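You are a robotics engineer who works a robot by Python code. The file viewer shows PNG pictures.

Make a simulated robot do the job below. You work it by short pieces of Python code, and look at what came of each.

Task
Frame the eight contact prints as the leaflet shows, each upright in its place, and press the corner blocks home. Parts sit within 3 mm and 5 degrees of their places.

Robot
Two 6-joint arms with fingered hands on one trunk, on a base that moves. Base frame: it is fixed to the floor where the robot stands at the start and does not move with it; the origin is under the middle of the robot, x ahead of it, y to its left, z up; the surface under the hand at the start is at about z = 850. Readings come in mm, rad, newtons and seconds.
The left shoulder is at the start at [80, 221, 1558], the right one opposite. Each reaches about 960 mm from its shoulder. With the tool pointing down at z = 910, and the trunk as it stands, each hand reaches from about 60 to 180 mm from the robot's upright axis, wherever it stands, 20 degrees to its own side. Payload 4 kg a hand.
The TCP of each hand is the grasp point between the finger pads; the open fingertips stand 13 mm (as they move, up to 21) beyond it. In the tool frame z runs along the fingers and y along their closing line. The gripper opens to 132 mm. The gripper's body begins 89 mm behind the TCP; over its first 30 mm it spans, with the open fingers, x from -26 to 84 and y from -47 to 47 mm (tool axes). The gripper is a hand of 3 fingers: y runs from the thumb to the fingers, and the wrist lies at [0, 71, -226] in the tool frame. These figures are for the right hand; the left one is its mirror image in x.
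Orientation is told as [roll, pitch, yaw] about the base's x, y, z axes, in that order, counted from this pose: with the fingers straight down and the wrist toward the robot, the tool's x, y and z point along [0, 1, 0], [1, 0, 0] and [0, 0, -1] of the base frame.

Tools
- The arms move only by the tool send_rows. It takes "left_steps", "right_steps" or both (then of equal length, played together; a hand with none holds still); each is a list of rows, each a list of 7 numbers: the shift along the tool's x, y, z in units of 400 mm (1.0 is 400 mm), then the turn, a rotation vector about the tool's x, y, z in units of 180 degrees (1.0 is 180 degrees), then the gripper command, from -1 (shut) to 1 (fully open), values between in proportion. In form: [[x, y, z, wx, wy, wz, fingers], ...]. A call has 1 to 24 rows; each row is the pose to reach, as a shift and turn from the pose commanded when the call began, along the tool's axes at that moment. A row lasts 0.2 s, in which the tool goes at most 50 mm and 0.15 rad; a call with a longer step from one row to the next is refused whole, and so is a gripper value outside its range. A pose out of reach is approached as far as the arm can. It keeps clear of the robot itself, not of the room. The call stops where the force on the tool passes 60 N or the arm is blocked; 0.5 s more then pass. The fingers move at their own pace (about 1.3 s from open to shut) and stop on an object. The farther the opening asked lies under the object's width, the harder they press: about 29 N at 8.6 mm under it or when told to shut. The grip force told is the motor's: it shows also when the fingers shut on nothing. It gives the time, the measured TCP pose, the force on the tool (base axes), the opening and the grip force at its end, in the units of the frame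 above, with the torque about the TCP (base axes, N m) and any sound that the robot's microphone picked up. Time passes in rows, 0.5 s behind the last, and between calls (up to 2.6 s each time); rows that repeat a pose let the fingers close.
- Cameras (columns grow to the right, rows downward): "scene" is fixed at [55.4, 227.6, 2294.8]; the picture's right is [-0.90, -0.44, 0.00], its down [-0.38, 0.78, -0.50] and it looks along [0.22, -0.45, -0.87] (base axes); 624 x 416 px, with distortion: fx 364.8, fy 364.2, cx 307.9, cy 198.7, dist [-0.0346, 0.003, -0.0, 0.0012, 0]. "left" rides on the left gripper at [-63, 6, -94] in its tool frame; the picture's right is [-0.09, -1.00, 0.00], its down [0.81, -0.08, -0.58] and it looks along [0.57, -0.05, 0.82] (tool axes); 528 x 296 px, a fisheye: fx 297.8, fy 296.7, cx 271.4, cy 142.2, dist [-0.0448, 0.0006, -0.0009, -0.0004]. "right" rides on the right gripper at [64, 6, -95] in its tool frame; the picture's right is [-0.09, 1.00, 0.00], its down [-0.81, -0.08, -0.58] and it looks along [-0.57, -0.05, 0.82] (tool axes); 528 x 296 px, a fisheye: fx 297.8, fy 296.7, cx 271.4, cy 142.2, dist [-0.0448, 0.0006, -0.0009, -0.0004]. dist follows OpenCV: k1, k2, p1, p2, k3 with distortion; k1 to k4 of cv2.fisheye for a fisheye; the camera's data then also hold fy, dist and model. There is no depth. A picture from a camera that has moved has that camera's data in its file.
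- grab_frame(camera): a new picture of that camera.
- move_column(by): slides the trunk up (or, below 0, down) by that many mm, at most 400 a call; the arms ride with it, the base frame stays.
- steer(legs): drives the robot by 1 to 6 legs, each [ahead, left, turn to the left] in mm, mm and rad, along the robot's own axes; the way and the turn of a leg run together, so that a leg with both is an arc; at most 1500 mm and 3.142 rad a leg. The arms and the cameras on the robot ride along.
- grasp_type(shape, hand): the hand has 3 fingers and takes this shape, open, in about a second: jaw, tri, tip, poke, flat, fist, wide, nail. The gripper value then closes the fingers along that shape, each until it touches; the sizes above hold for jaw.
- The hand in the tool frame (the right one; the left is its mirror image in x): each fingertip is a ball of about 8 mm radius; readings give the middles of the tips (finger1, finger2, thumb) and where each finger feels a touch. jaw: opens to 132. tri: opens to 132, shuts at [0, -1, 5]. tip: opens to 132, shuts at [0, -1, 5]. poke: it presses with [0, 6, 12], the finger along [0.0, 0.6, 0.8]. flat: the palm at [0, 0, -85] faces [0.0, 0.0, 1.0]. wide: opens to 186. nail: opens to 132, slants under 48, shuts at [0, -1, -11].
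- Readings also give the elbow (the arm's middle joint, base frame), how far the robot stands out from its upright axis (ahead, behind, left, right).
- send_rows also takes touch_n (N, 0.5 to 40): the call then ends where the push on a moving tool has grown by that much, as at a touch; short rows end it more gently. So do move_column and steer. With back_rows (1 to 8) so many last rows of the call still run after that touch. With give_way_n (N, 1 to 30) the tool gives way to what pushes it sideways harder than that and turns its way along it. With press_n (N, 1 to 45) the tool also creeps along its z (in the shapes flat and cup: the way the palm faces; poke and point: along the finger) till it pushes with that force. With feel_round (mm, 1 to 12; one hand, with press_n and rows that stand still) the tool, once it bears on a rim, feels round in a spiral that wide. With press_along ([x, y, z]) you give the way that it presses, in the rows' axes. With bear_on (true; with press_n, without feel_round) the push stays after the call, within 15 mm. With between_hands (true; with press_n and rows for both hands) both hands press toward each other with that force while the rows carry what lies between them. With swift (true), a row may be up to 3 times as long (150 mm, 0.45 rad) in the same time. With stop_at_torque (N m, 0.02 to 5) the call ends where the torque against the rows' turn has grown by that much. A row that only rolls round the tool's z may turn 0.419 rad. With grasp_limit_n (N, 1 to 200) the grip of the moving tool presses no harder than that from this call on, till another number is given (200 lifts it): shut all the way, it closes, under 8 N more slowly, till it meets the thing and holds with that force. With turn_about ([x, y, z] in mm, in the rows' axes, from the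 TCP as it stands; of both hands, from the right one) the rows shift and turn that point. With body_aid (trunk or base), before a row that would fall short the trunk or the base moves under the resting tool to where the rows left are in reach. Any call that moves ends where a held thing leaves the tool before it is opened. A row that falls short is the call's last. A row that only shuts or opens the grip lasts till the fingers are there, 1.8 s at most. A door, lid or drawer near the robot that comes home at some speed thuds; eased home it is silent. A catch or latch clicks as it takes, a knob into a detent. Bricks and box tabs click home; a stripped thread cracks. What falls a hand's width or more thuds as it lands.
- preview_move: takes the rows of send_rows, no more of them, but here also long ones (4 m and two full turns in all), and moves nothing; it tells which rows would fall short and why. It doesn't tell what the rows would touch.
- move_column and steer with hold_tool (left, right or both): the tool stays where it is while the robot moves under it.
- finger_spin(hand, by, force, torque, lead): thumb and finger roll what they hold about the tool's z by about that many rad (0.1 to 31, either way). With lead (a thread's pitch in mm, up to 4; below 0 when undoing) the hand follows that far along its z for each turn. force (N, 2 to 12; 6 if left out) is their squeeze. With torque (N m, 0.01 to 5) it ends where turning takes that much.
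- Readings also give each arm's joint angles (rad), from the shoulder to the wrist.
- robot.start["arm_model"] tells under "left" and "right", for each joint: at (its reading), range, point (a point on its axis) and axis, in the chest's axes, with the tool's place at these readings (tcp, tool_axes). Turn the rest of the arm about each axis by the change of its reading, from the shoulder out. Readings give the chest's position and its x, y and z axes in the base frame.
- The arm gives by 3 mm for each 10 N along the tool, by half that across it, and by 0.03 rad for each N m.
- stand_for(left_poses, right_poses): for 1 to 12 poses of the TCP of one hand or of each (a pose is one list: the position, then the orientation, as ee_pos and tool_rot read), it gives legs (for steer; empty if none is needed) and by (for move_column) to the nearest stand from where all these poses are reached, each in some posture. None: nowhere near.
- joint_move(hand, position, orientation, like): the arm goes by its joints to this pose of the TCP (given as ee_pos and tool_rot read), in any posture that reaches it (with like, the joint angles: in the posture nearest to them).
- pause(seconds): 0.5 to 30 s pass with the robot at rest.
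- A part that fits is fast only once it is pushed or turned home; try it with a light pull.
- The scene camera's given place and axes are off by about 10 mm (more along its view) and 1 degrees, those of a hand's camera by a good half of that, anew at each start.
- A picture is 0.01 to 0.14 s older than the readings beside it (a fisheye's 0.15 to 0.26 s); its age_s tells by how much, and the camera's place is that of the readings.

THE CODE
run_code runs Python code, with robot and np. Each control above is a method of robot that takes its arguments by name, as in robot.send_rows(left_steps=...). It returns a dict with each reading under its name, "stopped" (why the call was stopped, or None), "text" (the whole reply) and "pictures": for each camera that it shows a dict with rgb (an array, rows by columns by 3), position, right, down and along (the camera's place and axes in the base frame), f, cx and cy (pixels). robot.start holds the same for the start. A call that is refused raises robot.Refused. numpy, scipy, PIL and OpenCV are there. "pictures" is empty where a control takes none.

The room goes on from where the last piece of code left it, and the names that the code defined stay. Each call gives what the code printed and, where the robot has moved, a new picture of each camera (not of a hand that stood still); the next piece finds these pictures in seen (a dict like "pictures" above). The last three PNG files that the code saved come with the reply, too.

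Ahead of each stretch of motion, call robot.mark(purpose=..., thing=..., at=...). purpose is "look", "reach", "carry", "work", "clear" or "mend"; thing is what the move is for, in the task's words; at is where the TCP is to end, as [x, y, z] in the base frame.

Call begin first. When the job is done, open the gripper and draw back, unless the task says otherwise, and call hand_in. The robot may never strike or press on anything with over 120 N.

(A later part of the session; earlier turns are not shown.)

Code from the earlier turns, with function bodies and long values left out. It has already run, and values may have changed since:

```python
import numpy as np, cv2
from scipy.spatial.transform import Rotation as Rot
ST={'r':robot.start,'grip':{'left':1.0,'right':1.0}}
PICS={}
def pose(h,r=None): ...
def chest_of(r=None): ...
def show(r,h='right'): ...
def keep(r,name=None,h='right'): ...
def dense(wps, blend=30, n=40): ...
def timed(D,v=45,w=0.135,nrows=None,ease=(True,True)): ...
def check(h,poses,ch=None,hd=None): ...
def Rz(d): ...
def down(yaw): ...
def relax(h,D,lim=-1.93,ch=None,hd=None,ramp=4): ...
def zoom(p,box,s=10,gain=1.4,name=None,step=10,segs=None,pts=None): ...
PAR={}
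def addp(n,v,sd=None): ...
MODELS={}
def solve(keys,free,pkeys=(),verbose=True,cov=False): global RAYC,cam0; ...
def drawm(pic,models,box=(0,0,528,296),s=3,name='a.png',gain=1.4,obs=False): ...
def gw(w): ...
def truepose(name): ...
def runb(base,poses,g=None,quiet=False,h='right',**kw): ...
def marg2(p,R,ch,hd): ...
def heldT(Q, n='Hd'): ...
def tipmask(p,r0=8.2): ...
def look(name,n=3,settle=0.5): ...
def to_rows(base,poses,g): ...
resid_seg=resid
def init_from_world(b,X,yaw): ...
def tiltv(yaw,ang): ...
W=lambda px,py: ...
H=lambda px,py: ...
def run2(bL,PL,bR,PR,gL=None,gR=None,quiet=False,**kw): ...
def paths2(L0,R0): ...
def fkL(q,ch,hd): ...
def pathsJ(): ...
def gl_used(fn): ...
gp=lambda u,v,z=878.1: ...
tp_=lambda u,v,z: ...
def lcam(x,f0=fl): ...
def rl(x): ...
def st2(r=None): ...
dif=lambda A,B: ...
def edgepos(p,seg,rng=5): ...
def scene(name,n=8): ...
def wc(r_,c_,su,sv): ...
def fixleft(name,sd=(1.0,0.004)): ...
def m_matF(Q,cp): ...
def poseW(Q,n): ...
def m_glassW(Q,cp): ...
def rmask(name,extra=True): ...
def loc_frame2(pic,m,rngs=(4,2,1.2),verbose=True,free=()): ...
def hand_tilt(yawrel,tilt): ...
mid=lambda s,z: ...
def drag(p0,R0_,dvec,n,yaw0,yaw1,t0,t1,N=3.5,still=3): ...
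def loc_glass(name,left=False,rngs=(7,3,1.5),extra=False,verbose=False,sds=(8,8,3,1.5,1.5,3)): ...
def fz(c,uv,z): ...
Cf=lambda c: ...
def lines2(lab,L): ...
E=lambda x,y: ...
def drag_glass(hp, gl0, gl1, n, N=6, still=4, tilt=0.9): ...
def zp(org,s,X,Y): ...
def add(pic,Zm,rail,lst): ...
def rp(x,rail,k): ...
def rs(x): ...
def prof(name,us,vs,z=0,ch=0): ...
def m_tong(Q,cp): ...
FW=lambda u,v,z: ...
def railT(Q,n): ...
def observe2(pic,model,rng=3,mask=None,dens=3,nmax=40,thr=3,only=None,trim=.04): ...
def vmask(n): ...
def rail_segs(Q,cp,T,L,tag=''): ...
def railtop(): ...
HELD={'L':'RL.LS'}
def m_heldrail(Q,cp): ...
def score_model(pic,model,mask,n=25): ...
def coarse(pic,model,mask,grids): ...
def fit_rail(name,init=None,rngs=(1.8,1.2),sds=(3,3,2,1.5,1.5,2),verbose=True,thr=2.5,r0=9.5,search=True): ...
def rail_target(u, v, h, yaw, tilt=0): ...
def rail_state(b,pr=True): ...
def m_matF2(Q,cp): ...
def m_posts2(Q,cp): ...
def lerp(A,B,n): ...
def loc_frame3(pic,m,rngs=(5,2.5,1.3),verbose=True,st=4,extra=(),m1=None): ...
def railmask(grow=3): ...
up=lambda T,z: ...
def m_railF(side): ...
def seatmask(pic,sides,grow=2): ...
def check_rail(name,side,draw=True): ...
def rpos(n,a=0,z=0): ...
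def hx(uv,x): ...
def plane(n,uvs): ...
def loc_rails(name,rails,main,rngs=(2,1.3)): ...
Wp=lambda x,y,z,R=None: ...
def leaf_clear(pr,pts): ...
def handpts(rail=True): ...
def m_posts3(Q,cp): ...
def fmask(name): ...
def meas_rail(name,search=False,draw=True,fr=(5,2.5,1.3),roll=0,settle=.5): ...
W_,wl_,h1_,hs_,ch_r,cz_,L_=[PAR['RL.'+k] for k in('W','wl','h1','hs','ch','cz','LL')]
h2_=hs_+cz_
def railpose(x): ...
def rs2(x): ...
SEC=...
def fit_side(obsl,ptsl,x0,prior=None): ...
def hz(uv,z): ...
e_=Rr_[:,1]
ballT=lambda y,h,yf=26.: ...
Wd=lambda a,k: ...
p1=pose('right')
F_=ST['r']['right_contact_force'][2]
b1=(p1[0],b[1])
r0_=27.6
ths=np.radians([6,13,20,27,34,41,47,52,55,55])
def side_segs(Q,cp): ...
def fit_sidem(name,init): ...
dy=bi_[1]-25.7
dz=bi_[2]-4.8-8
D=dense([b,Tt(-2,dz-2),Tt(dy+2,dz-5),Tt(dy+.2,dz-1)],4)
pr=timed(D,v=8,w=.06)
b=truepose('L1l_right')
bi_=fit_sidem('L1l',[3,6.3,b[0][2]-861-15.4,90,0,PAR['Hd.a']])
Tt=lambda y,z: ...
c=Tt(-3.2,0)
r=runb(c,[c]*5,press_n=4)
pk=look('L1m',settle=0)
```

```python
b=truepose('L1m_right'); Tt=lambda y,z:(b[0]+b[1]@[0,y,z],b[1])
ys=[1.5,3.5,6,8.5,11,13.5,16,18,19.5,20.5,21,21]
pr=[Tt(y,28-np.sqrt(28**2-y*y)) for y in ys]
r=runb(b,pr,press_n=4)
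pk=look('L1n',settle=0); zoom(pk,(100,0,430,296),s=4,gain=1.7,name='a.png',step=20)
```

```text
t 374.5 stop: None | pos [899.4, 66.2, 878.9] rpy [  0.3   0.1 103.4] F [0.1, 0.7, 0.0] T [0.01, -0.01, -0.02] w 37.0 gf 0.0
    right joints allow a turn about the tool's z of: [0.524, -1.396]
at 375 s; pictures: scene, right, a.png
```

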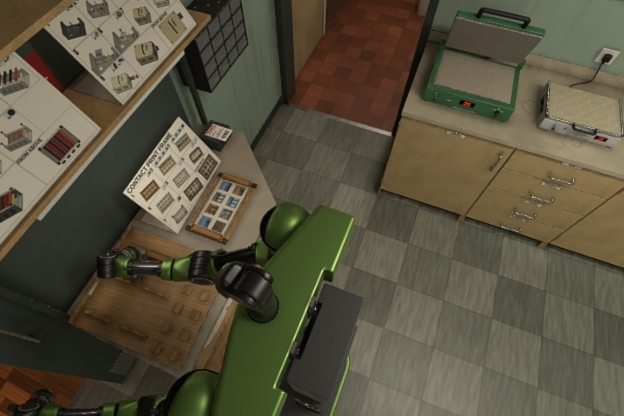

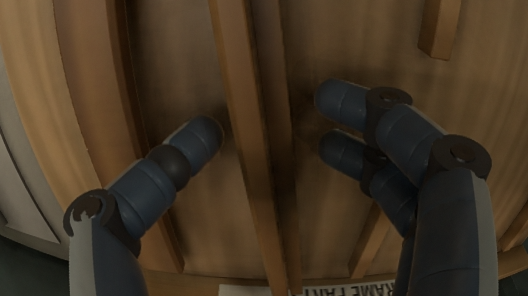

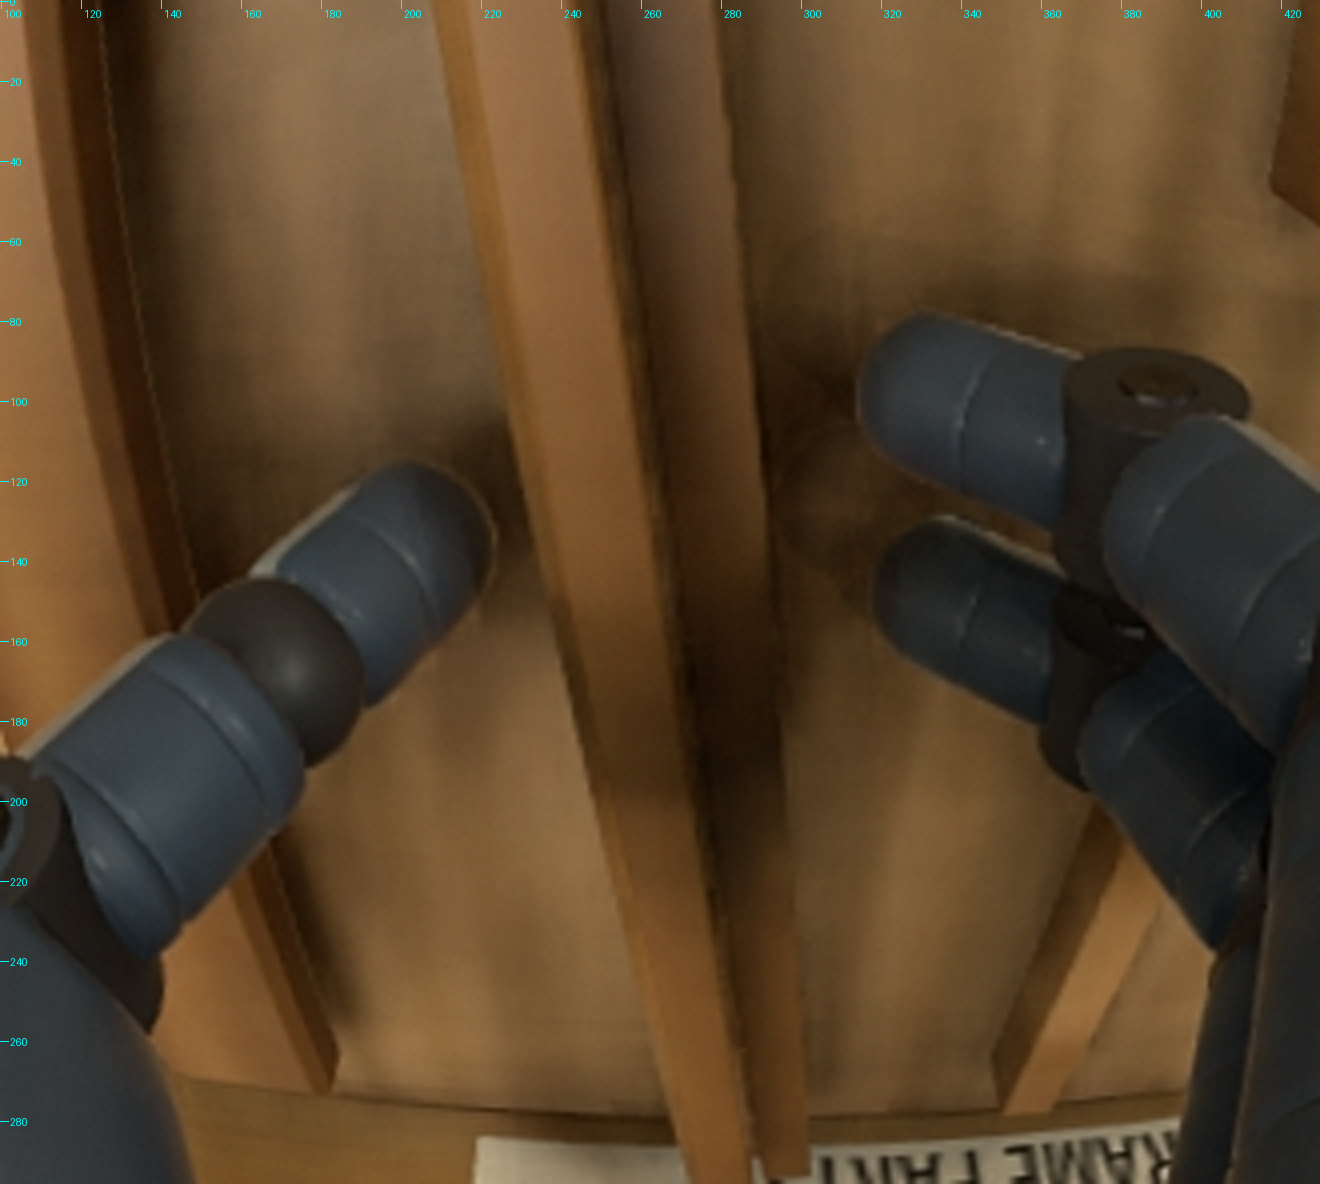

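```python
pk=PICS['L1n_right']; b=truepose('L1n_right')
def rowprof(pk,row,x0,x1):
    pf=pk['rgb'][max(0,row-3):row+4,x0:x1].astype(float).mean(0); d=np.linalg.norm(np.gradient(pf,axis=0),axis=1)
    return [(x0+i,int(d[i])) for i in range(1,len(d)-1) if d[i]>=d[i-1] and d[i]>d[i+1] and d[i]>2.5]
for row in (3,60,240): print(row,rowprof(pk,row,195,310))
xs=fit_side([('top',209.3,3),('sh',216.5,3),('lb',244.5,3),('bi',278.3,3),('top',220,60),('lb',252.3,60),('bi',284,60),('top',257.5,240),('lb',278.5,240),('bi',298.5,240)],[(L_,'bi',301.7,293.6)],[3,-13,2,90,0,-180],prior=[(3,90,.3),(4,0,.2),(2,b[0][2]-861-15.4,.5)])
o_,Rm=railpose(xs); P0=b[0]+b[1]@(o_+Rm@[0,-W_,-h2_]); ea=b[1]@Rm@[1,0,0]; yawr=np.degrees(np.arctan2(ea[1],ea[0])); print(P0,yawr)
for nm,uv,z in (('batten1 near end',(372,197),17.9),('batten1 far',(349,258),17.9),('batten2 end',(417,46),17.9),('L2 lip',(124,3),9),('L2 lip',(147,135),9)): print(nm,hz(uv,z))
Rr_=down(yawr+90); e_=Rr_[:,1]; ea=np.cross(e_,[0,0,1.]); ch,hd=chest_of()
lean=lambda phi:Rot.from_rotvec(-ea*np.radians(phi)).as_matrix()@Rr_
print(lean(30)[:,2]@e_,[round(marg2(P0+[0,0,25],lean(p),ch,hd),2) for p in(-22,-10,0,20,40)])
```

```text
3 [(208, 9), (217, 7), (243, 12), (249, 7), (251, 7), (258, 3), (264, 2), (278, 12), (289, 2)]
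60 [(218, 4), (226, 5), (251, 12), (255, 6), (259, 4), (284, 9), (288, 2), (305, 3)]
240 [(257, 5), (262, 3), (278, 9), (281, 7), (284, 2), (289, 2)]
[   3.1  -11.9    2.8   90.2    0.1 -180.1] [-0.9 -2.5  2.9 -0.6 -1.6  2.8 -0.6 -0.3  1.7 -0.7 -0.7  0.   0.6  0.3  0.8]
bo [[133.2, 7.2, 18.4], [0.0, 7.4, 18.2], [-126.8, 7.7, 18.1]]
so [[133.1, -10.0, 18.4], [-0.0, -9.8, 18.2], [-126.9, -9.5, 18.1]]
to [[133.1, -12.1, 15.8], [-0.0, -11.9, 15.6], [-126.9, -11.6, 15.5]]
top [[133.2, -12.2, -9.8], [0.0, -11.9, -10.0], [-126.8, -11.7, -10.1]]
sh [[133.2, -10.1, -12.4], [0.0, -9.8, -12.6], [-126.8, -9.6, -12.7]]
lb [[133.2, -1.0, -12.5], [0.0, -0.8, -12.6], [-126.8, -0.5, -12.8]]
ic [[133.2, -1.0, -2.0], [0.0, -0.7, -2.2], [-126.8, -0.5, -2.3]]
bi [[133.2, 7.1, -2.1], [0.0, 7.4, -2.2], [-126.8, 7.6, -2.4]]
[894.37  72.77 860.67] 13.533666923862729
batten1 near end [-59.9  51.6  17.9]
batten1 far [-124.    44.1   17.9]
batten2 end [27.3 64.7 17.9]
L2 lip [ 58.7 -48.3   9. ]
L2 lip [ -0.1 -55.3   9. ]
-0.4999999999999999 [np.float64(0.27), np.float64(0.25), np.float64(0.24), np.float64(0.26), -1]
at 375 s; pictures: none, as the robot has not moved
```

```python
Pg=P0+ea*8   # grip place along the rail (ea points away from the robot)
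print(ea,e_,(b[1].T@(Pg-b[0])).round(1))
def W2(y,h): return Pg+e_*y+np.array([0,0,h])
def hand_at(fy,fh,phi,yf):
    R=lean(phi); return (W2(fy,fh)-R@[0,yf,5.0],R)
def rolled(y,h,th):
    t=np.radians(th); return y*np.cos(t)+h*np.sin(t),-y*np.sin(t)+h*np.cos(t)
for cz in (1347,1320,1300,1280,1260):
    print(cz,[round(marg2(*hand_at(*rolled(-2,28.2,th),th-20,12.7),[ch[0],ch[1],cz],hd),2) for th in(0,20,40,50,55,60,65)])
```

```text
[ 0.97  0.23 -0.  ] [-0.23  0.97  0.  ] [-4.8  7.5 18.2]
1347 [np.float64(0.29), np.float64(0.26), -1, -1, -1, -1, -1]
1320 [np.float64(0.22), np.float64(0.2), np.float64(0.21), -1, -1, -1, -1]
1300 [np.float64(0.17), np.float64(0.16), np.float64(0.17), -1, -1, -1, -1]
1280 [np.float64(0.13), np.float64(0.12), np.float64(0.14), np.float64(0.16), -1, -1, -1]
1260 [np.float64(0.09), np.float64(0.09), np.float64(0.11), np.float64(0.12), -1, -1, -1]
at 375 s; pictures: none, as the robot has not moved
```

```python
L1side=dict(P0=P0.copy(),yaw=yawr)
addp('RL.z0',861.0,.5)
def leanR(yaw,phi):
    # the top of the hand leans by phi toward the thumb's side
    R=down(yaw); return Rot.from_rotvec(np.cross([0,0,1.],-R[:,1])*np.radians(phi)).as_matrix()@R
Rg=leanR(95.35,3.6); print((Rg@[0,-21,0]).round(2))
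robot.mark(purpose='reach',thing='long rail',at=[float(x) for x in rpos('L2',7)])
H_=(rpos('L2',7,22),Rg)
D=dense([b,up(b,36),(H_[0]+[0,0,12],Rg),H_],12); pr=timed(D,v=22,w=.08); print(len(pr),check('right',pr)[0].min())
r=runb(b,pr,g=[gw(37)]*3+[gw(41)]*(len(pr)-3)); ST['cmd']=H_
pk=look('L2g'); b=truepose('L2g_right'); print(b[0],H_[0])
ini=init_from_world(b,rpos('L2'),PAR['L2.a']); print(np.round(ini,1))
fit_rail('L2g',ini,sds=(3,3,1.5,.3,.3,2))
drawm('L2g_tool',['heldrail'],name='a.png',gain=1.7)
```

```text
[  1.95 -20.87  -1.32]
8 0.13239907439991816
t 376.6 stop: None | pos [894.0, -3.2, 901.1] rpy [-0.2 -3.6 95.5] F [0.2, 0.7, -0.4] T [0.0, 0.01, 0.04] w 41.4 gf 0.1
    right joints allow a turn about the tool's z of: [0.349, -1.396]
[894.59  -2.89 901.78] [895.92  -2.52 902.29]
[   5.7   -1.1   21.4   -3.6   -0.2 -179.8]
cost 28.8 L2/heldrail:63,0.40
Hd.x=2.19(0.71) Hd.y=-3.05(0.05) Hd.z=21.10(0.27) Hd.p=-3.66(0.28) Hd.q=-0.13(0.20) Hd.a=-179.11(0.04)
at 377 s; pictures: scene, right, a.png
```

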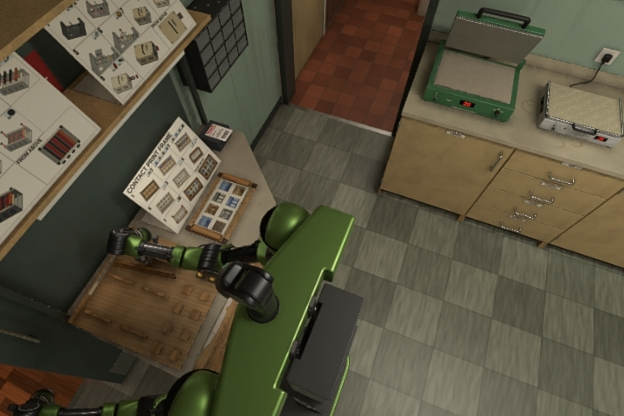

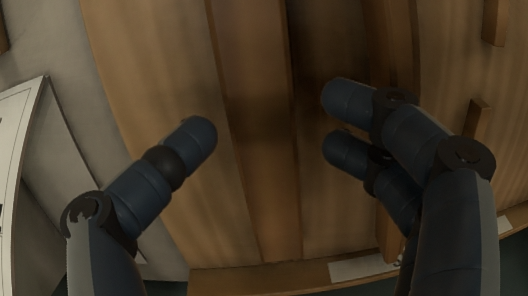

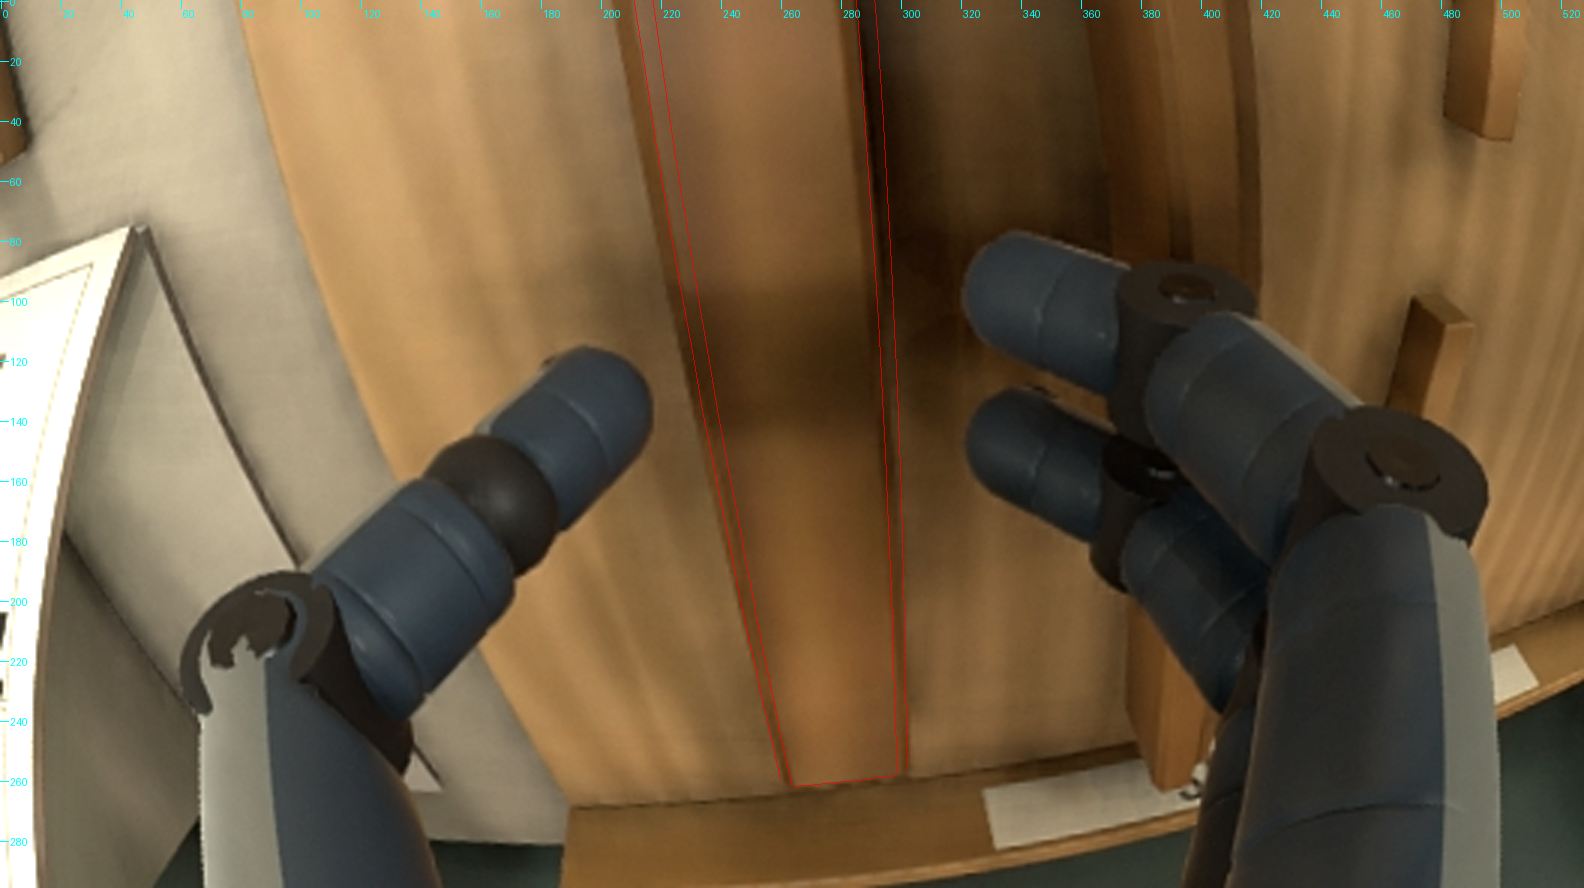

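```python
fit_rail('L2g',[4,-5,21.4,-3.6,-.2,-180.2],sds=(3,3,1.0,.3,.3,2))
print(resid_seg('L2g_tool','heldrail'))
drawm('L2g_tool',['heldrail'],box=(130,0,430,296),s=4,name='a.png',gain=1.7)
```

```text
cost 27.3 L2/heldrail:130,0.23
Hd.x=1.24(0.57) Hd.y=-4.71(0.03) Hd.z=19.76(0.14) Hd.p=-4.05(0.27) Hd.q=0.24(0.14) Hd.a=-180.34(0.03)
{'s1': (33, 0.0, 0.13), 'et1': (5, -1.64, 0.99), 's-1': (42, 0.14, 0.07), 't1': (30, 0.14, 0.1), 't-1': (20, 0.02, 0.15)}
at 377 s; pictures: a.png
```

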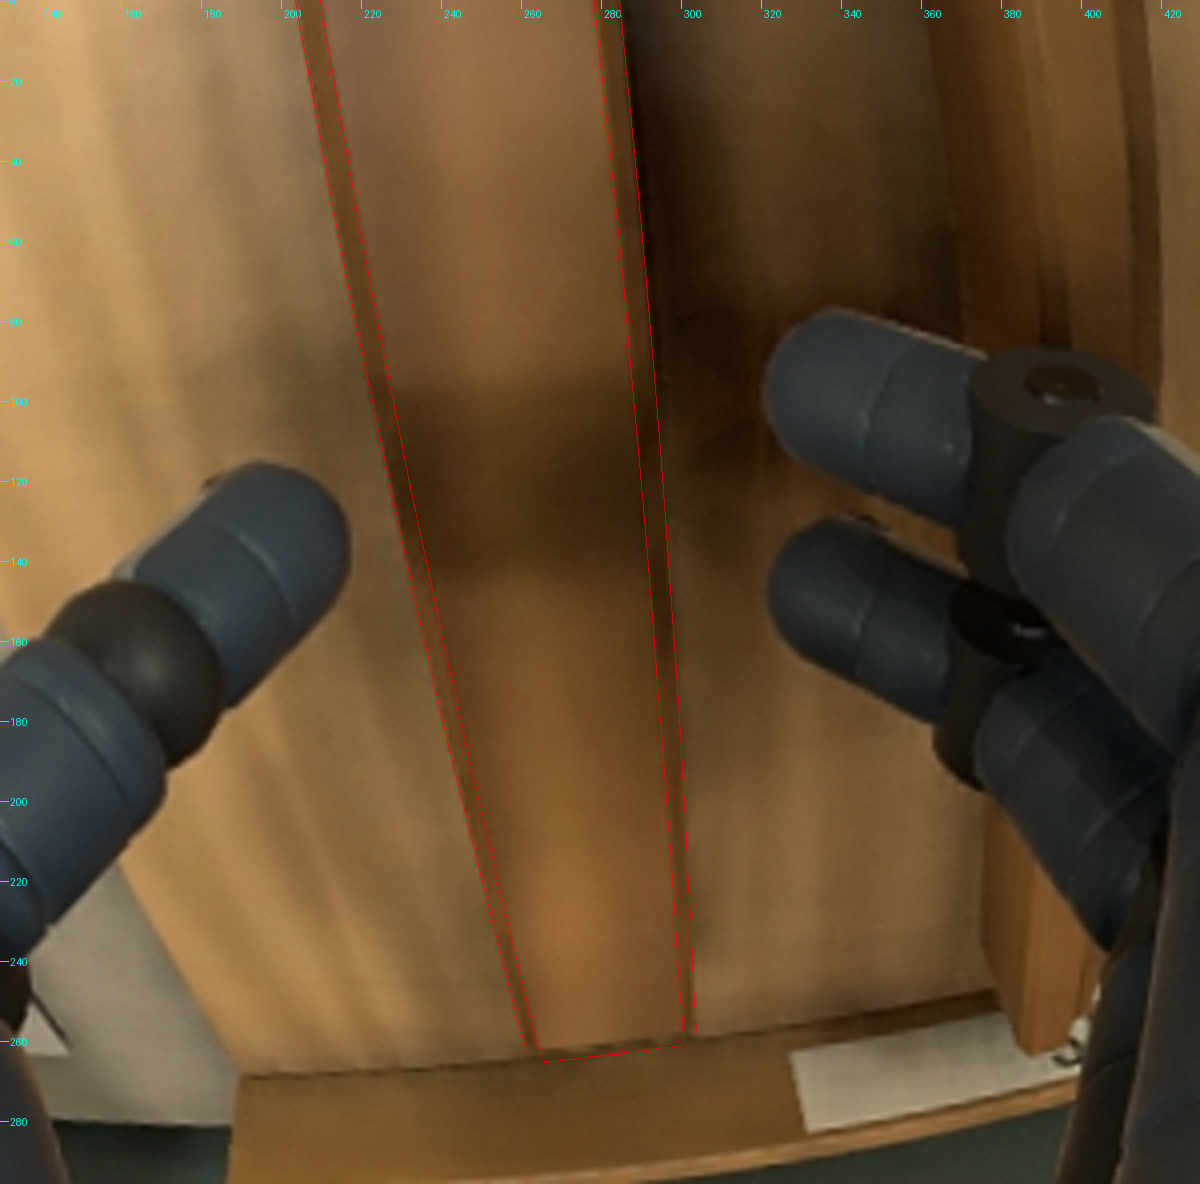

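```python
o_,Rm=heldT(PAR); X=b[0]+b[1]@[0,o_[1],o_[2]]; Rg2=Rz(.3)@b[1]
Gp=X-Rg2@[-1,-.3,0]; Gp[2]=b[0][2]-(pose('right')[0][2]-879.3); G=(Gp,Rg2); print(G[0])
pr=[(np.r_[Gp[:2],b[0][2]+(Gp[2]-b[0][2])*t],Rg2) for t in(.1,.3,.55,.78,.93,1,1)]
r=runb(b,pr); ST['cmd']=G
pk=look('L2d'); b=truepose('L2d_right')
fit_rail('L2d',[6.7,-.3,-1.5,-3.6,0,-180],sds=(2,3,1.0,.3,.3,2))
drawm('L2d_tool',['heldrail'],box=(130,0,430,296),s=4,name='a.png',gain=1.7)
```

```text
[893.97  -6.14 879.98]
t 379.5 stop: None | pos [894.0, -7.2, 878.8] rpy [-0.3 -3.6 95.6] F [-0.8, -0.2, -0.1] T [-0.01, 0.0, 0.03] w 41.4 gf 0.0
    right joints allow a turn about the tool's z of: [0.524, -1.396]
cost 43.4 L2/heldrail:146,0.31
Hd.x=4.01(0.51) Hd.y=-0.18(0.02) Hd.z=-3.26(0.10) Hd.p=-4.16(0.26) Hd.q=0.08(0.11) Hd.a=-180.29(0.02)
at 380 s; pictures: scene, right, a.png
```

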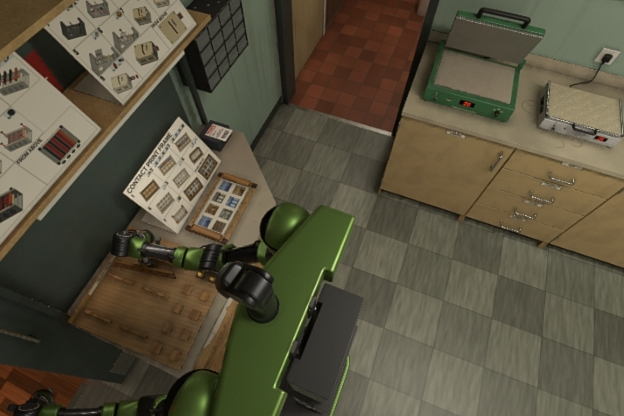

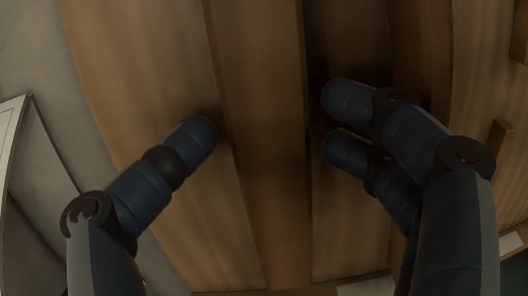

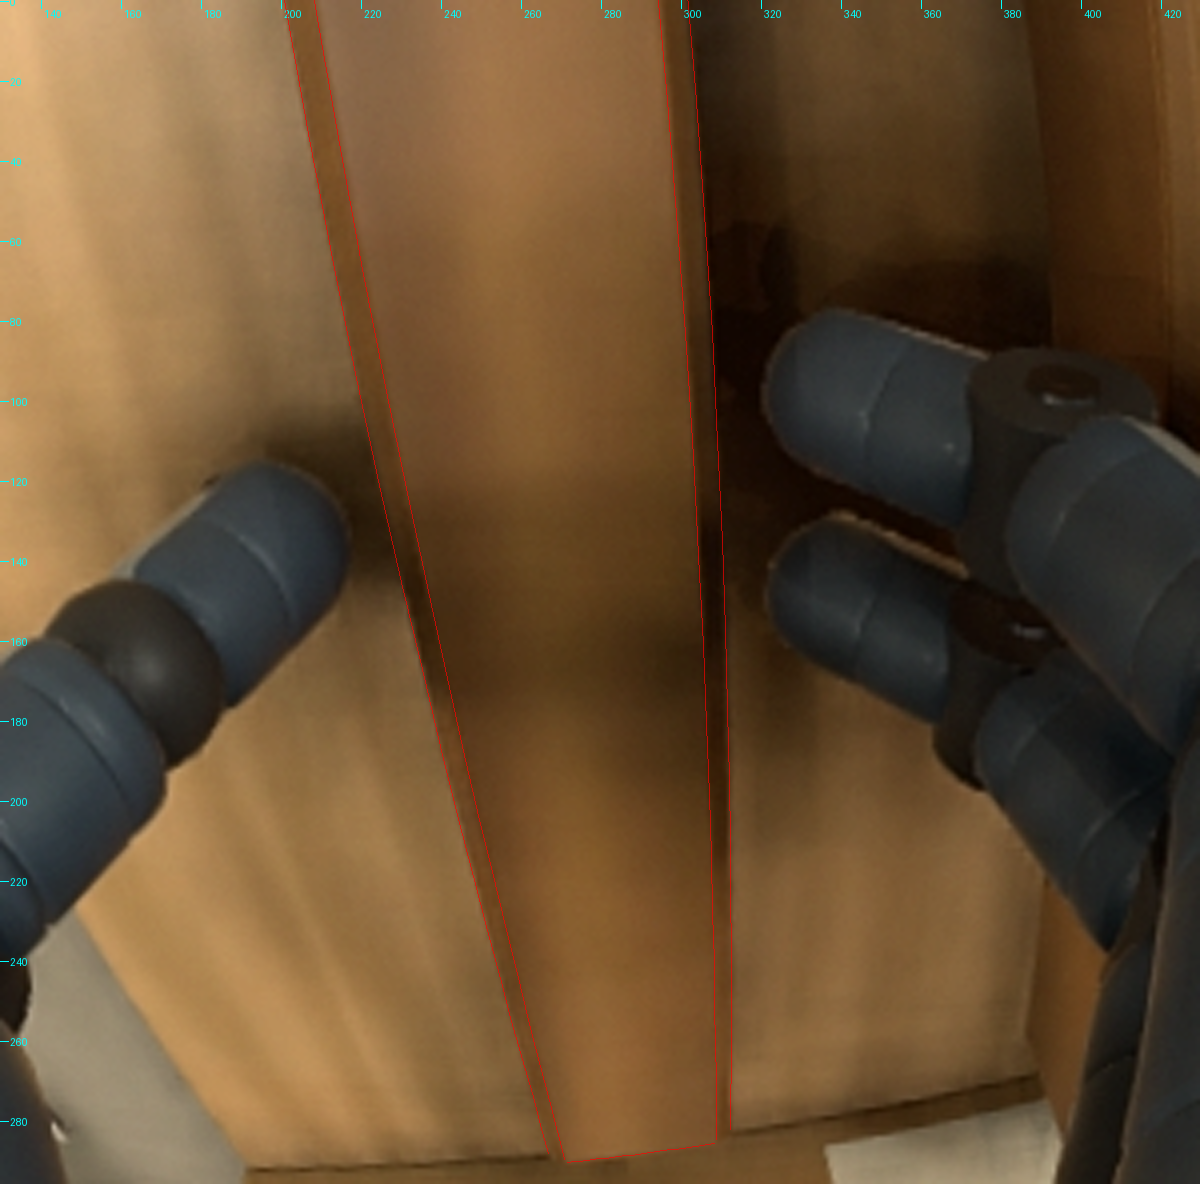

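```python
r=runb(b,[b],g=-1,grasp_limit_n=16); ST['cmd']=b
pk=look('L2c',settle=0); fit_rail('L2c',[4.5,-.2,-3,-3.8,0,-180.3],sds=(2,3,1.0,.3,.3,2)); b=truepose('L2c_right')
drawm('L2c_tool',['heldrail'],box=(130,0,430,296),s=4,name='a.png',gain=1.7)
# plan the carry from the raised trunk
ch,hd=chest_of(); RISE=110; ch2=np.array(ch)+[0,0,RISE]
A=(b[0]+[0,0,RISE],b[1]); Tf=rail_target(81,1.5,30,90,1.2)
def carry_plan(A,Tf,dyaw,way,ch_,n=90,lim=-1.93):
    from scipy.interpolate import PchipInterpolator as PI
    ts=[w[0] for w in way]; Pp=PI([0]+ts+[1],np.array([A[0]]+[w[1] for w in way]+[Tf[0]])); Sy=PI([0]+ts+[1],[0]+[w[2] for w in way]+[1])
    Rres=Rot.from_matrix(Tf[1]@(Rz(dyaw)@A[1]).T).as_rotvec()
    M=[(Pp(t),Rot.from_rotvec(Rres*float(Sy(t))).as_matrix()@Rz(dyaw*float(Sy(t)))@A[1]) for t in np.linspace(0,1,n)]
    return relax('right',M,lim=lim,ch=ch_,hd=hd,ramp=8)
def report(pr,ch_):
    o_,Rm=heldT(PAR); L=PAR[HELD['L']]; ms,j=check('right',pr,ch_,hd)
    print('rows',len(pr),'jump %.2f'%j,'\nmargin',ms.round(2),'\nleaf',leaf_clear(pr,handpts()),'\nlow',[int(min((p+R@(o_+Rm@[a,w,-19.3]))[2] for a in(-L,L) for w in(-15,15))) for p,R in pr],'\ntilt',[int(np.degrees(np.arccos(-R[2,2]))) for p,R in pr],'\nxmax',max((p+R@(o_+Rm@[a,0,0]))[0] for a in(-L,L) for p,R in pr).round())
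    return ms
D=carry_plan(A,Tf,-271,[(.25,[830,-50,985],.25),(.55,[790,-190,975],.6),(.82,[800,-305,945],.93)],ch2)
pr=timed(D,v=40,w=.135); ms=report(pr,ch2)
```

```text
t 381.8 stop: None | pos [894.4, -6.8, 877.6] rpy [-0.3 -3.6 95.6] F [0.1, -0.6, -1.1] T [-0.02, 0.0, -0.01] w 27.7 gf 16.0
    right_touch: [[10.7, 15.5, 4.7], [-11.6, 15.8, 4.3], [0.5, -14.6, 4.6]]
    right joints allow a turn about the tool's z of: [0.524, -1.396]
cost 29.4 L2/heldrail:105,0.25
Hd.x=4.14(0.52) Hd.y=0.76(0.03) Hd.z=-3.73(0.13) Hd.p=-4.43(0.27) Hd.q=0.12(0.12) Hd.a=-180.36(0.02)
rows 40 jump 0.13 
margin [0.18 0.15 0.13 0.14 0.18 0.2  0.19 0.18 0.16 0.14 0.13 0.11 0.1  0.09 0.09 0.09 0.1  0.12 0.13 0.15 0.16 0.18 0.19 0.2  0.22 0.23 0.25 0.26 0.28 0.29 0.32
 0.35 0.4  0.46 0.52 0.59 0.54 0.43 0.37 0.35] 
leaf [ 80  86  92  76  61  48  31  26  33  41  53  64  75  87  96 102 107 107 105  98  86  68  55  50  44  38  32  28  24  23  23  27  33  42  53  63  69  53  35
  25] 
low [967, 959, 945, 931, 918, 909, 907, 908, 911, 917, 925, 934, 944, 955, 958, 948, 937, 928, 919, 912, 906, 901, 899, 899, 900, 903, 908, 914, 920, 926, 932, 936, 938, 936, 933, 927, 918, 908, 897, 892] 
tilt [4, 6, 12, 18, 25, 31, 34, 37, 40, 42, 43, 44, 44, 44, 44, 44, 44, 43, 42, 41, 39, 37, 35, 32, 29, 25, 22, 18, 14, 10, 7, 5, 4, 4, 4, 4, 4, 4, 4, 4] 
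xmax 1024.0
at 382 s; pictures: scene, right, a.png
```

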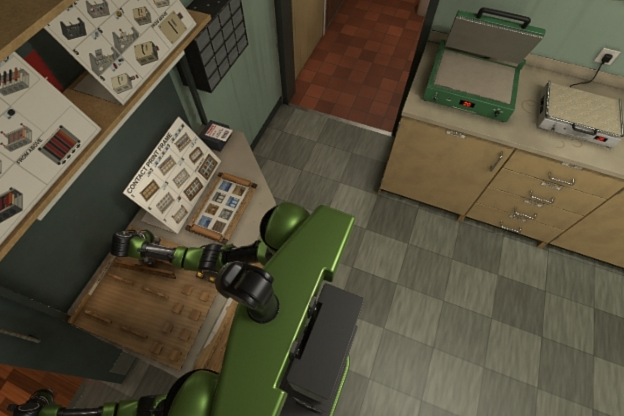

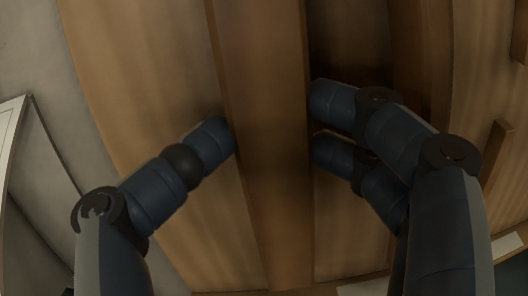

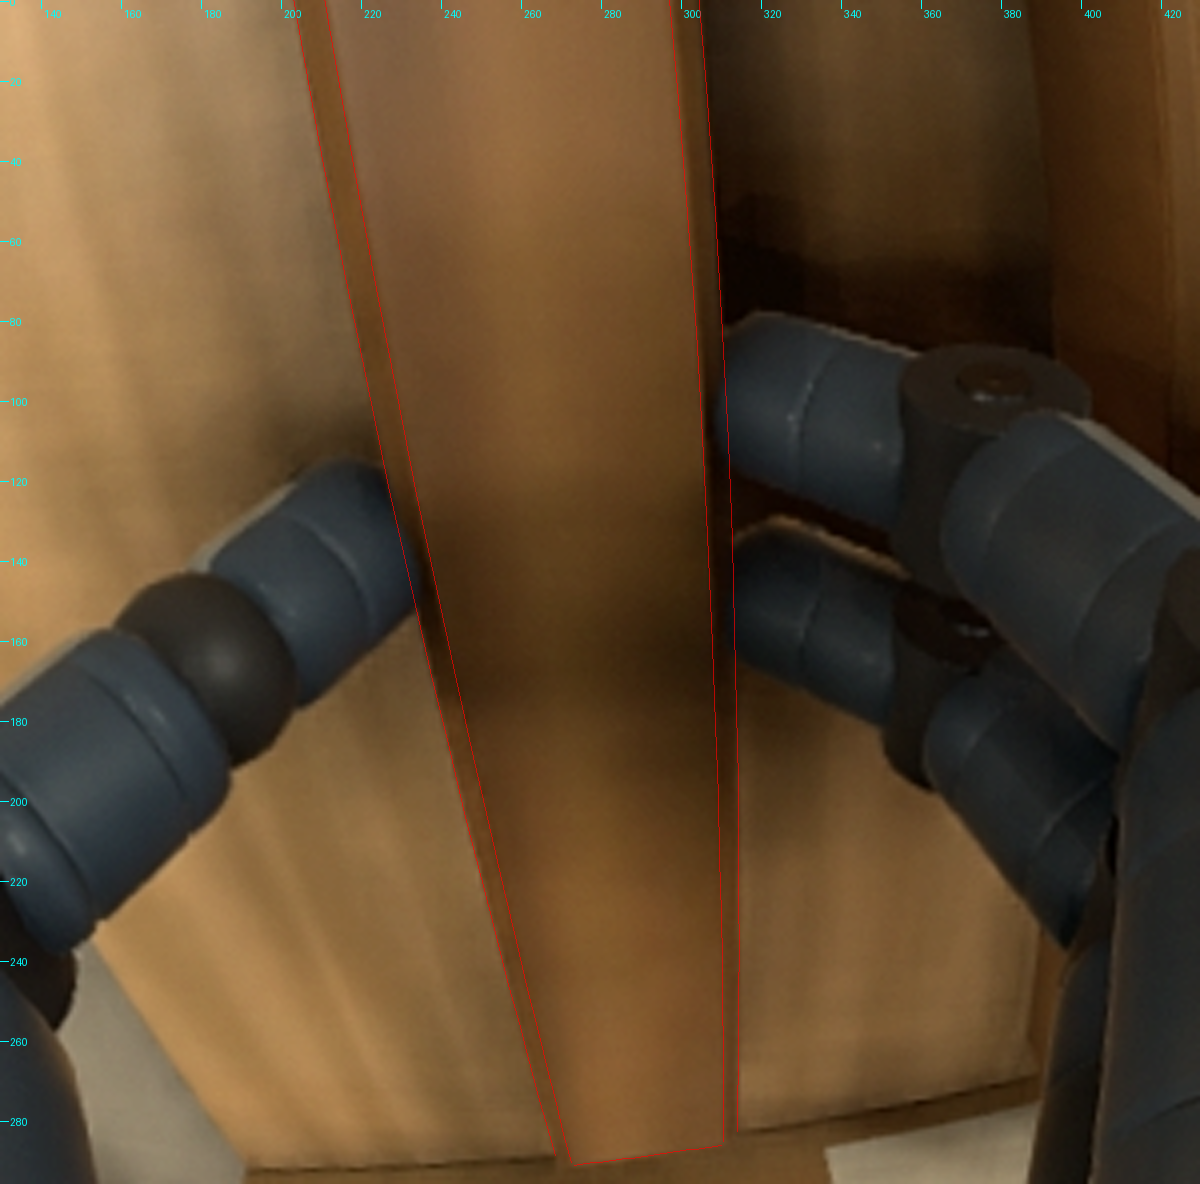

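```python
def hand_at2(fy,fh,phi,yt):
    # hand turned by 180 degrees: the thumb is the ball in the notch
    R=lean(phi)@Rz(180); return (W2(fy,fh)-R@[0,-yt,3.6],R)
for cz in (1347,1400,1430,1457,1480):
    print(cz,[round(float(marg2(*hand_at2(*rolled(-2,28.2,th),th-20,12.7),[ch[0],ch[1],cz],hd)),2) for th in(0,20,40,50,55,60,65)], round(marg2(W2(15,19),down(yawr-90),[ch[0],ch[1],cz],hd),2))
for RISE in (85,110):
    ch2=np.array(ch)+[0,0,RISE]; A=(b[0]+[0,0,RISE],b[1])
    D=carry_plan(A,Tf,-271,[(.22,[830,-30,1005],.22),(.55,[775,-190,1000],.6),(.82,[790,-305,960],.93)],ch2)
    pr=timed(D,v=40,w=.135); ms=report(pr,ch2)
```

```text
1347 [0.31, 0.31, 0.34, 0.37, 0.39, 0.43, 0.44] 0.36
1400 [-1.0, 0.45, 0.49, 0.48, 0.38, -1.0, -1.0] 0.5
1430 [-1.0, 0.38, 0.42, 0.22, -1.0, -1.0, -1.0] 0.27
1457 [-1.0, -1.0, -1.0, -1.0, -1.0, -1.0, -1.0] -1
1480 [-1.0, -1.0, -1.0, -1.0, -1.0, -1.0, -1.0] -1
rows 41 jump 0.14 
margin [0.18 0.15 0.13 0.14 0.17 0.22 0.22 0.2  0.18 0.16 0.14 0.13 0.11 0.1  0.1  0.1  0.1  0.11 0.12 0.14 0.15 0.17 0.18 0.19 0.21 0.23 0.24 0.26 0.27 0.28 0.29
 0.3  0.31 0.33 0.37 0.42 0.49 0.49 0.39 0.34 0.34] 
leaf [ 73  81  89  83  70  61  48  43  48  57  65  75  85  96 108 118 125 130 132 130 125 112  98  92  87  81  75  70  65  61  58  56  56  59  65  73  80  78  55
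  34  25] 
low [943, 938, 929, 919, 910, 901, 901, 907, 915, 924, 935, 945, 957, 969, 981, 973, 962, 951, 941, 932, 925, 919, 915, 912, 911, 912, 914, 918, 923, 928, 934, 940, 946, 950, 951, 948, 940, 928, 912, 898, 892] 
tilt [4, 7, 13, 20, 27, 34, 38, 42, 45, 47, 49, 50, 50, 51, 51, 51, 51, 50, 49, 48, 47, 46, 43, 41, 38, 35, 32, 28, 24, 20, 16, 11, 8, 5, 4, 4, 4, 4, 4, 4, 4] 
xmax 1025.0
rows 41 jump 0.13 
margin [0.18 0.15 0.13 0.14 0.17 0.22 0.2  0.19 0.17 0.15 0.14 0.12 0.11 0.1  0.09 0.09 0.1  0.11 0.13 0.14 0.15 0.17 0.18 0.19 0.21 0.22 0.24 0.25 0.27 0.28 0.29
 0.31 0.34 0.37 0.42 0.48 0.56 0.51 0.41 0.36 0.35] 
leaf [ 80  88  95  80  67  58  46  41  47  54  63  74  85  97 110 119 125 130 131 128 120 105  91  85  80  74  69  63  58  55  52  52  53  58  64  73  81  78  55
  34  25] 
low [967, 961, 949, 937, 926, 916, 916, 918, 923, 931, 940, 950, 961, 972, 983, 972, 961, 952, 943, 935, 928, 923, 919, 917, 917, 918, 921, 925, 930, 936, 942, 947, 952, 954, 953, 948, 940, 928, 911, 898, 892] 
tilt [4, 7, 12, 19, 25, 32, 36, 40, 42, 44, 46, 46, 47, 47, 47, 47, 47, 47, 46, 45, 44, 42, 40, 38, 35, 32, 28, 25, 21, 17, 13, 9, 6, 4, 4, 4, 4, 4, 4, 4, 4] 
xmax 1024.0
at 382 s; pictures: none, as the robot has not moved
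```

```python
A=up(b,28)
for way in ([(.1,[885,-5,975],.03),(.28,[850,-20,1020],.24),(.58,[800,-190,1015],.6),(.84,[795,-305,965],.93)],
            [(.1,[890,5,975],.03),(.3,[870,30,1020],.26),(.5,[820,-80,1020],.52),(.68,[790,-230,1005],.74),(.86,[800,-305,960],.95)]):
    D=carry_plan(A,Tf,-271,way,ch)
    pr=timed(D,v=40,w=.135,ease=(False,True)); ms=report(pr,ch)
    print([ (p).round().astype(int).tolist() for p,_ in pr[::4]])
```

```text
rows 47 jump 0.16 
margin [ 0.12  0.13  0.17  0.23  0.27  0.28  0.27  0.25  0.21  0.17  0.12  0.04 -0.06 -0.19 -0.31 -0.42 -0.51 -0.58 -0.63 -0.6  -0.53 -0.44 -0.33 -0.21 -0.09  0.03
  0.11  0.16  0.19  0.21  0.23  0.25  0.27  0.28  0.29  0.3   0.3   0.3   0.29  0.29  0.28  0.28  0.3   0.37  0.33  0.29  0.28] 
leaf [ 66  73  80  84  90  80  67  58  53  54  57  61  62  62  65  68  75  85  98 104 107 110 115 115 117 118 118 113 105 100  96  92  88  83  79  74  71  68  67
  67  69  73  80  79  55  34  25] 
low [899, 897, 891, 883, 881, 882, 887, 894, 904, 917, 931, 946, 960, 971, 980, 988, 994, 998, 999, 993, 986, 978, 969, 959, 949, 938, 928, 919, 913, 909, 907, 906, 906, 909, 912, 915, 920, 926, 932, 938, 943, 946, 943, 931, 913, 898, 892] 
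tilt [8, 16, 23, 31, 38, 44, 48, 52, 55, 56, 57, 56, 53, 47, 41, 35, 28, 22, 18, 21, 27, 33, 39, 45, 51, 55, 57, 56, 54, 52, 49, 46, 43, 39, 35, 31, 26, 22, 17, 12, 7, 4, 4, 4, 4, 4, 4] 
xmax 1024.0
[[892, -5, 935], [884, -5, 979], [867, -10, 1009], [850, -20, 1020], [838, -38, 1020], [823, -79, 1019], [812, -118, 1018], [801, -181, 1016], [798, -225, 1009], [796, -261, 996], [795, -292, 978], [821, -318, 932]]
rows 43 jump 0.15 
margin [ 0.12  0.13  0.16  0.22  0.26  0.27  0.26  0.25  0.22  0.19  0.15  0.11  0.07  0.02 -0.03 -0.07 -0.07 -0.04  0.01  0.06  0.11  0.14  0.17  0.19  0.2   0.21
  0.21  0.22  0.22  0.23  0.24  0.25  0.26  0.27  0.28  0.28  0.29  0.3   0.32  0.38  0.31  0.28  0.28] 
leaf [ 68  76  83  88  95  94  85  76  68  62  58  55  54  54  56  57  62  71  82  92 101 110 116 119 114  98  92  88  85  82  78  74  72  70  69  70  72  76  81
  77  54  34  25] 
low [900, 898, 892, 885, 882, 883, 888, 895, 905, 917, 932, 947, 963, 978, 992, 992, 980, 968, 957, 946, 936, 928, 921, 916, 913, 911, 910, 911, 913, 916, 920, 923, 928, 932, 937, 942, 945, 946, 944, 932, 913, 898, 892] 
tilt [8, 15, 23, 30, 37, 43, 48, 51, 54, 56, 57, 58, 58, 56, 55, 53, 53, 54, 56, 57, 57, 57, 55, 54, 51, 49, 46, 43, 39, 36, 32, 28, 24, 20, 15, 11, 7, 4, 3, 4, 4, 4, 4] 
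xmax 1025.0
[[893, -2, 935], [889, 6, 979], [882, 21, 1007], [873, 30, 1019], [855, 11, 1020], [831, -48, 1020], [809, -119, 1018], [792, -202, 1010], [791, -252, 998], [794, -286, 980], [822, -317, 932]]
at 382 s; pictures: none, as the robot has not moved
```

```python
robot.mark(purpose='carry',thing='long rail',at=[float(x) for x in rail_target(83.7,0,4,90)[0]])
r=robot.move_column(by=110); keep(r); show(r,'right')
pk=look('L2u',settle=0); fit_rail('L2u',[4.5,.3,-3.3,-4,0,-180.3],sds=(2,3,1.0,.3,.6,2)); b=truepose('L2u_right'); ch,hd=chest_of()
assert abs(PAR['Hd.z']+3.3)<2 and 26<ST['r']['right_gripper_width']<29.5
Tf=rail_target(81,1.5,33,90,1.2)
D=carry_plan(b,Tf,-271,[(.22,[830,-30,1007],.22),(.55,[775,-190,1003],.6),(.82,[790,-305,963],.93)],ch)
pr=timed(D,v=40,w=.135); ms=report(pr,ch)
rows=[pr[i] for i in np.round(np.linspace(0,len(pr)-1,24)).astype(int)]
txt=robot.preview_move(right_steps=to_rows(b,rows,-1))['text'].split('\n')[0]; print(txt); assert txt.startswith('every') and ms.min()>0.05
r=runb(b,pr); ST['cmd']=Tf
b,st=meas_rail('L2h',roll=-4,search=True)
```

```text
t 383.8 stop: None | pos [894.7, -5.9, 988.5] rpy [-0.3 -3.6 95.6] F [-0.3, -0.3, -1.3] T [0.02, 0.0, -0.01] w 27.7 gf 16.2
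    right_touch: [[11.7, 16.0, 4.9], [-12.0, 15.8, 4.5], [-0.1, -15.4, 3.4]]
cost 35.3 L2/heldrail:117,0.31
Hd.x=3.48(0.54) Hd.y=0.79(0.03) Hd.z=-3.76(0.12) Hd.p=-4.68(0.26) Hd.q=0.42(0.12) Hd.a=-180.26(0.02)
rows 41 jump 0.13 
margin [0.17 0.14 0.13 0.14 0.17 0.22 0.2  0.19 0.17 0.15 0.14 0.12 0.1  0.09 0.09 0.09 0.09 0.11 0.12 0.14 0.15 0.16 0.18 0.19 0.2  0.22 0.24 0.25 0.27 0.28 0.29
 0.31 0.33 0.36 0.41 0.47 0.54 0.5  0.41 0.36 0.35] 
leaf [ 81  89  95  80  68  59  46  42  49  56  65  76  87  99 111 120 126 131 132 129 121 106  93  86  82  76  71  66  61  57  55  54  55  60  66  75  82  79  56
  35  26] 
low [968, 961, 950, 938, 927, 917, 917, 920, 925, 932, 941, 951, 962, 973, 984, 975, 964, 954, 945, 937, 931, 926, 922, 920, 920, 921, 924, 928, 933, 938, 944, 950, 955, 957, 956, 952, 943, 931, 914, 901, 895] 
tilt [4, 7, 13, 19, 26, 32, 36, 40, 42, 44, 46, 47, 47, 47, 47, 47, 47, 47, 46, 45, 44, 42, 40, 38, 35, 32, 29, 25, 21, 17, 13, 9, 6, 5, 4, 5, 5, 5, 5, 4, 4] 
xmax 1025.0
every row is in reach
t 393.6 stop: None | pos [844.1, -320.8, 912.2] rpy [   1.7   -4.8 -175.3] F [-0.5, 0.0, -0.9] T [-0.04, 0.01, -0.05] w 27.3 gf 15.9
    right_touch: [[11.7, 15.3, 5.1], [-12.7, 16.6, 3.4], [0.4, -15.0, 4.0]]
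    right joints allow a turn about the tool's z of: [0.175, -1.745]
cost 39.0 L2/heldrail:131,0.33
Hd.x=2.16(0.55) Hd.y=0.25(0.03) Hd.z=-3.02(0.12) Hd.p=-4.47(0.23) Hd.q=1.01(0.13) Hd.a=-180.32(0.02)
cost 7.8 L2h/matF:61,0.15 L2h/base:21,0.28

true-reading [-3.1 -0.6 -0.1]
far end [ 76.9 141.2  29.3] near end [  79.4 -134.8   32.7] centre [78.1  3.2 31. ] roll 0.1
F [-0.3, 0.5, -0.8] T [-0.01, -0.03, 0.0]
at 394 s; pictures: scene, right, left, a.png, b.png
```

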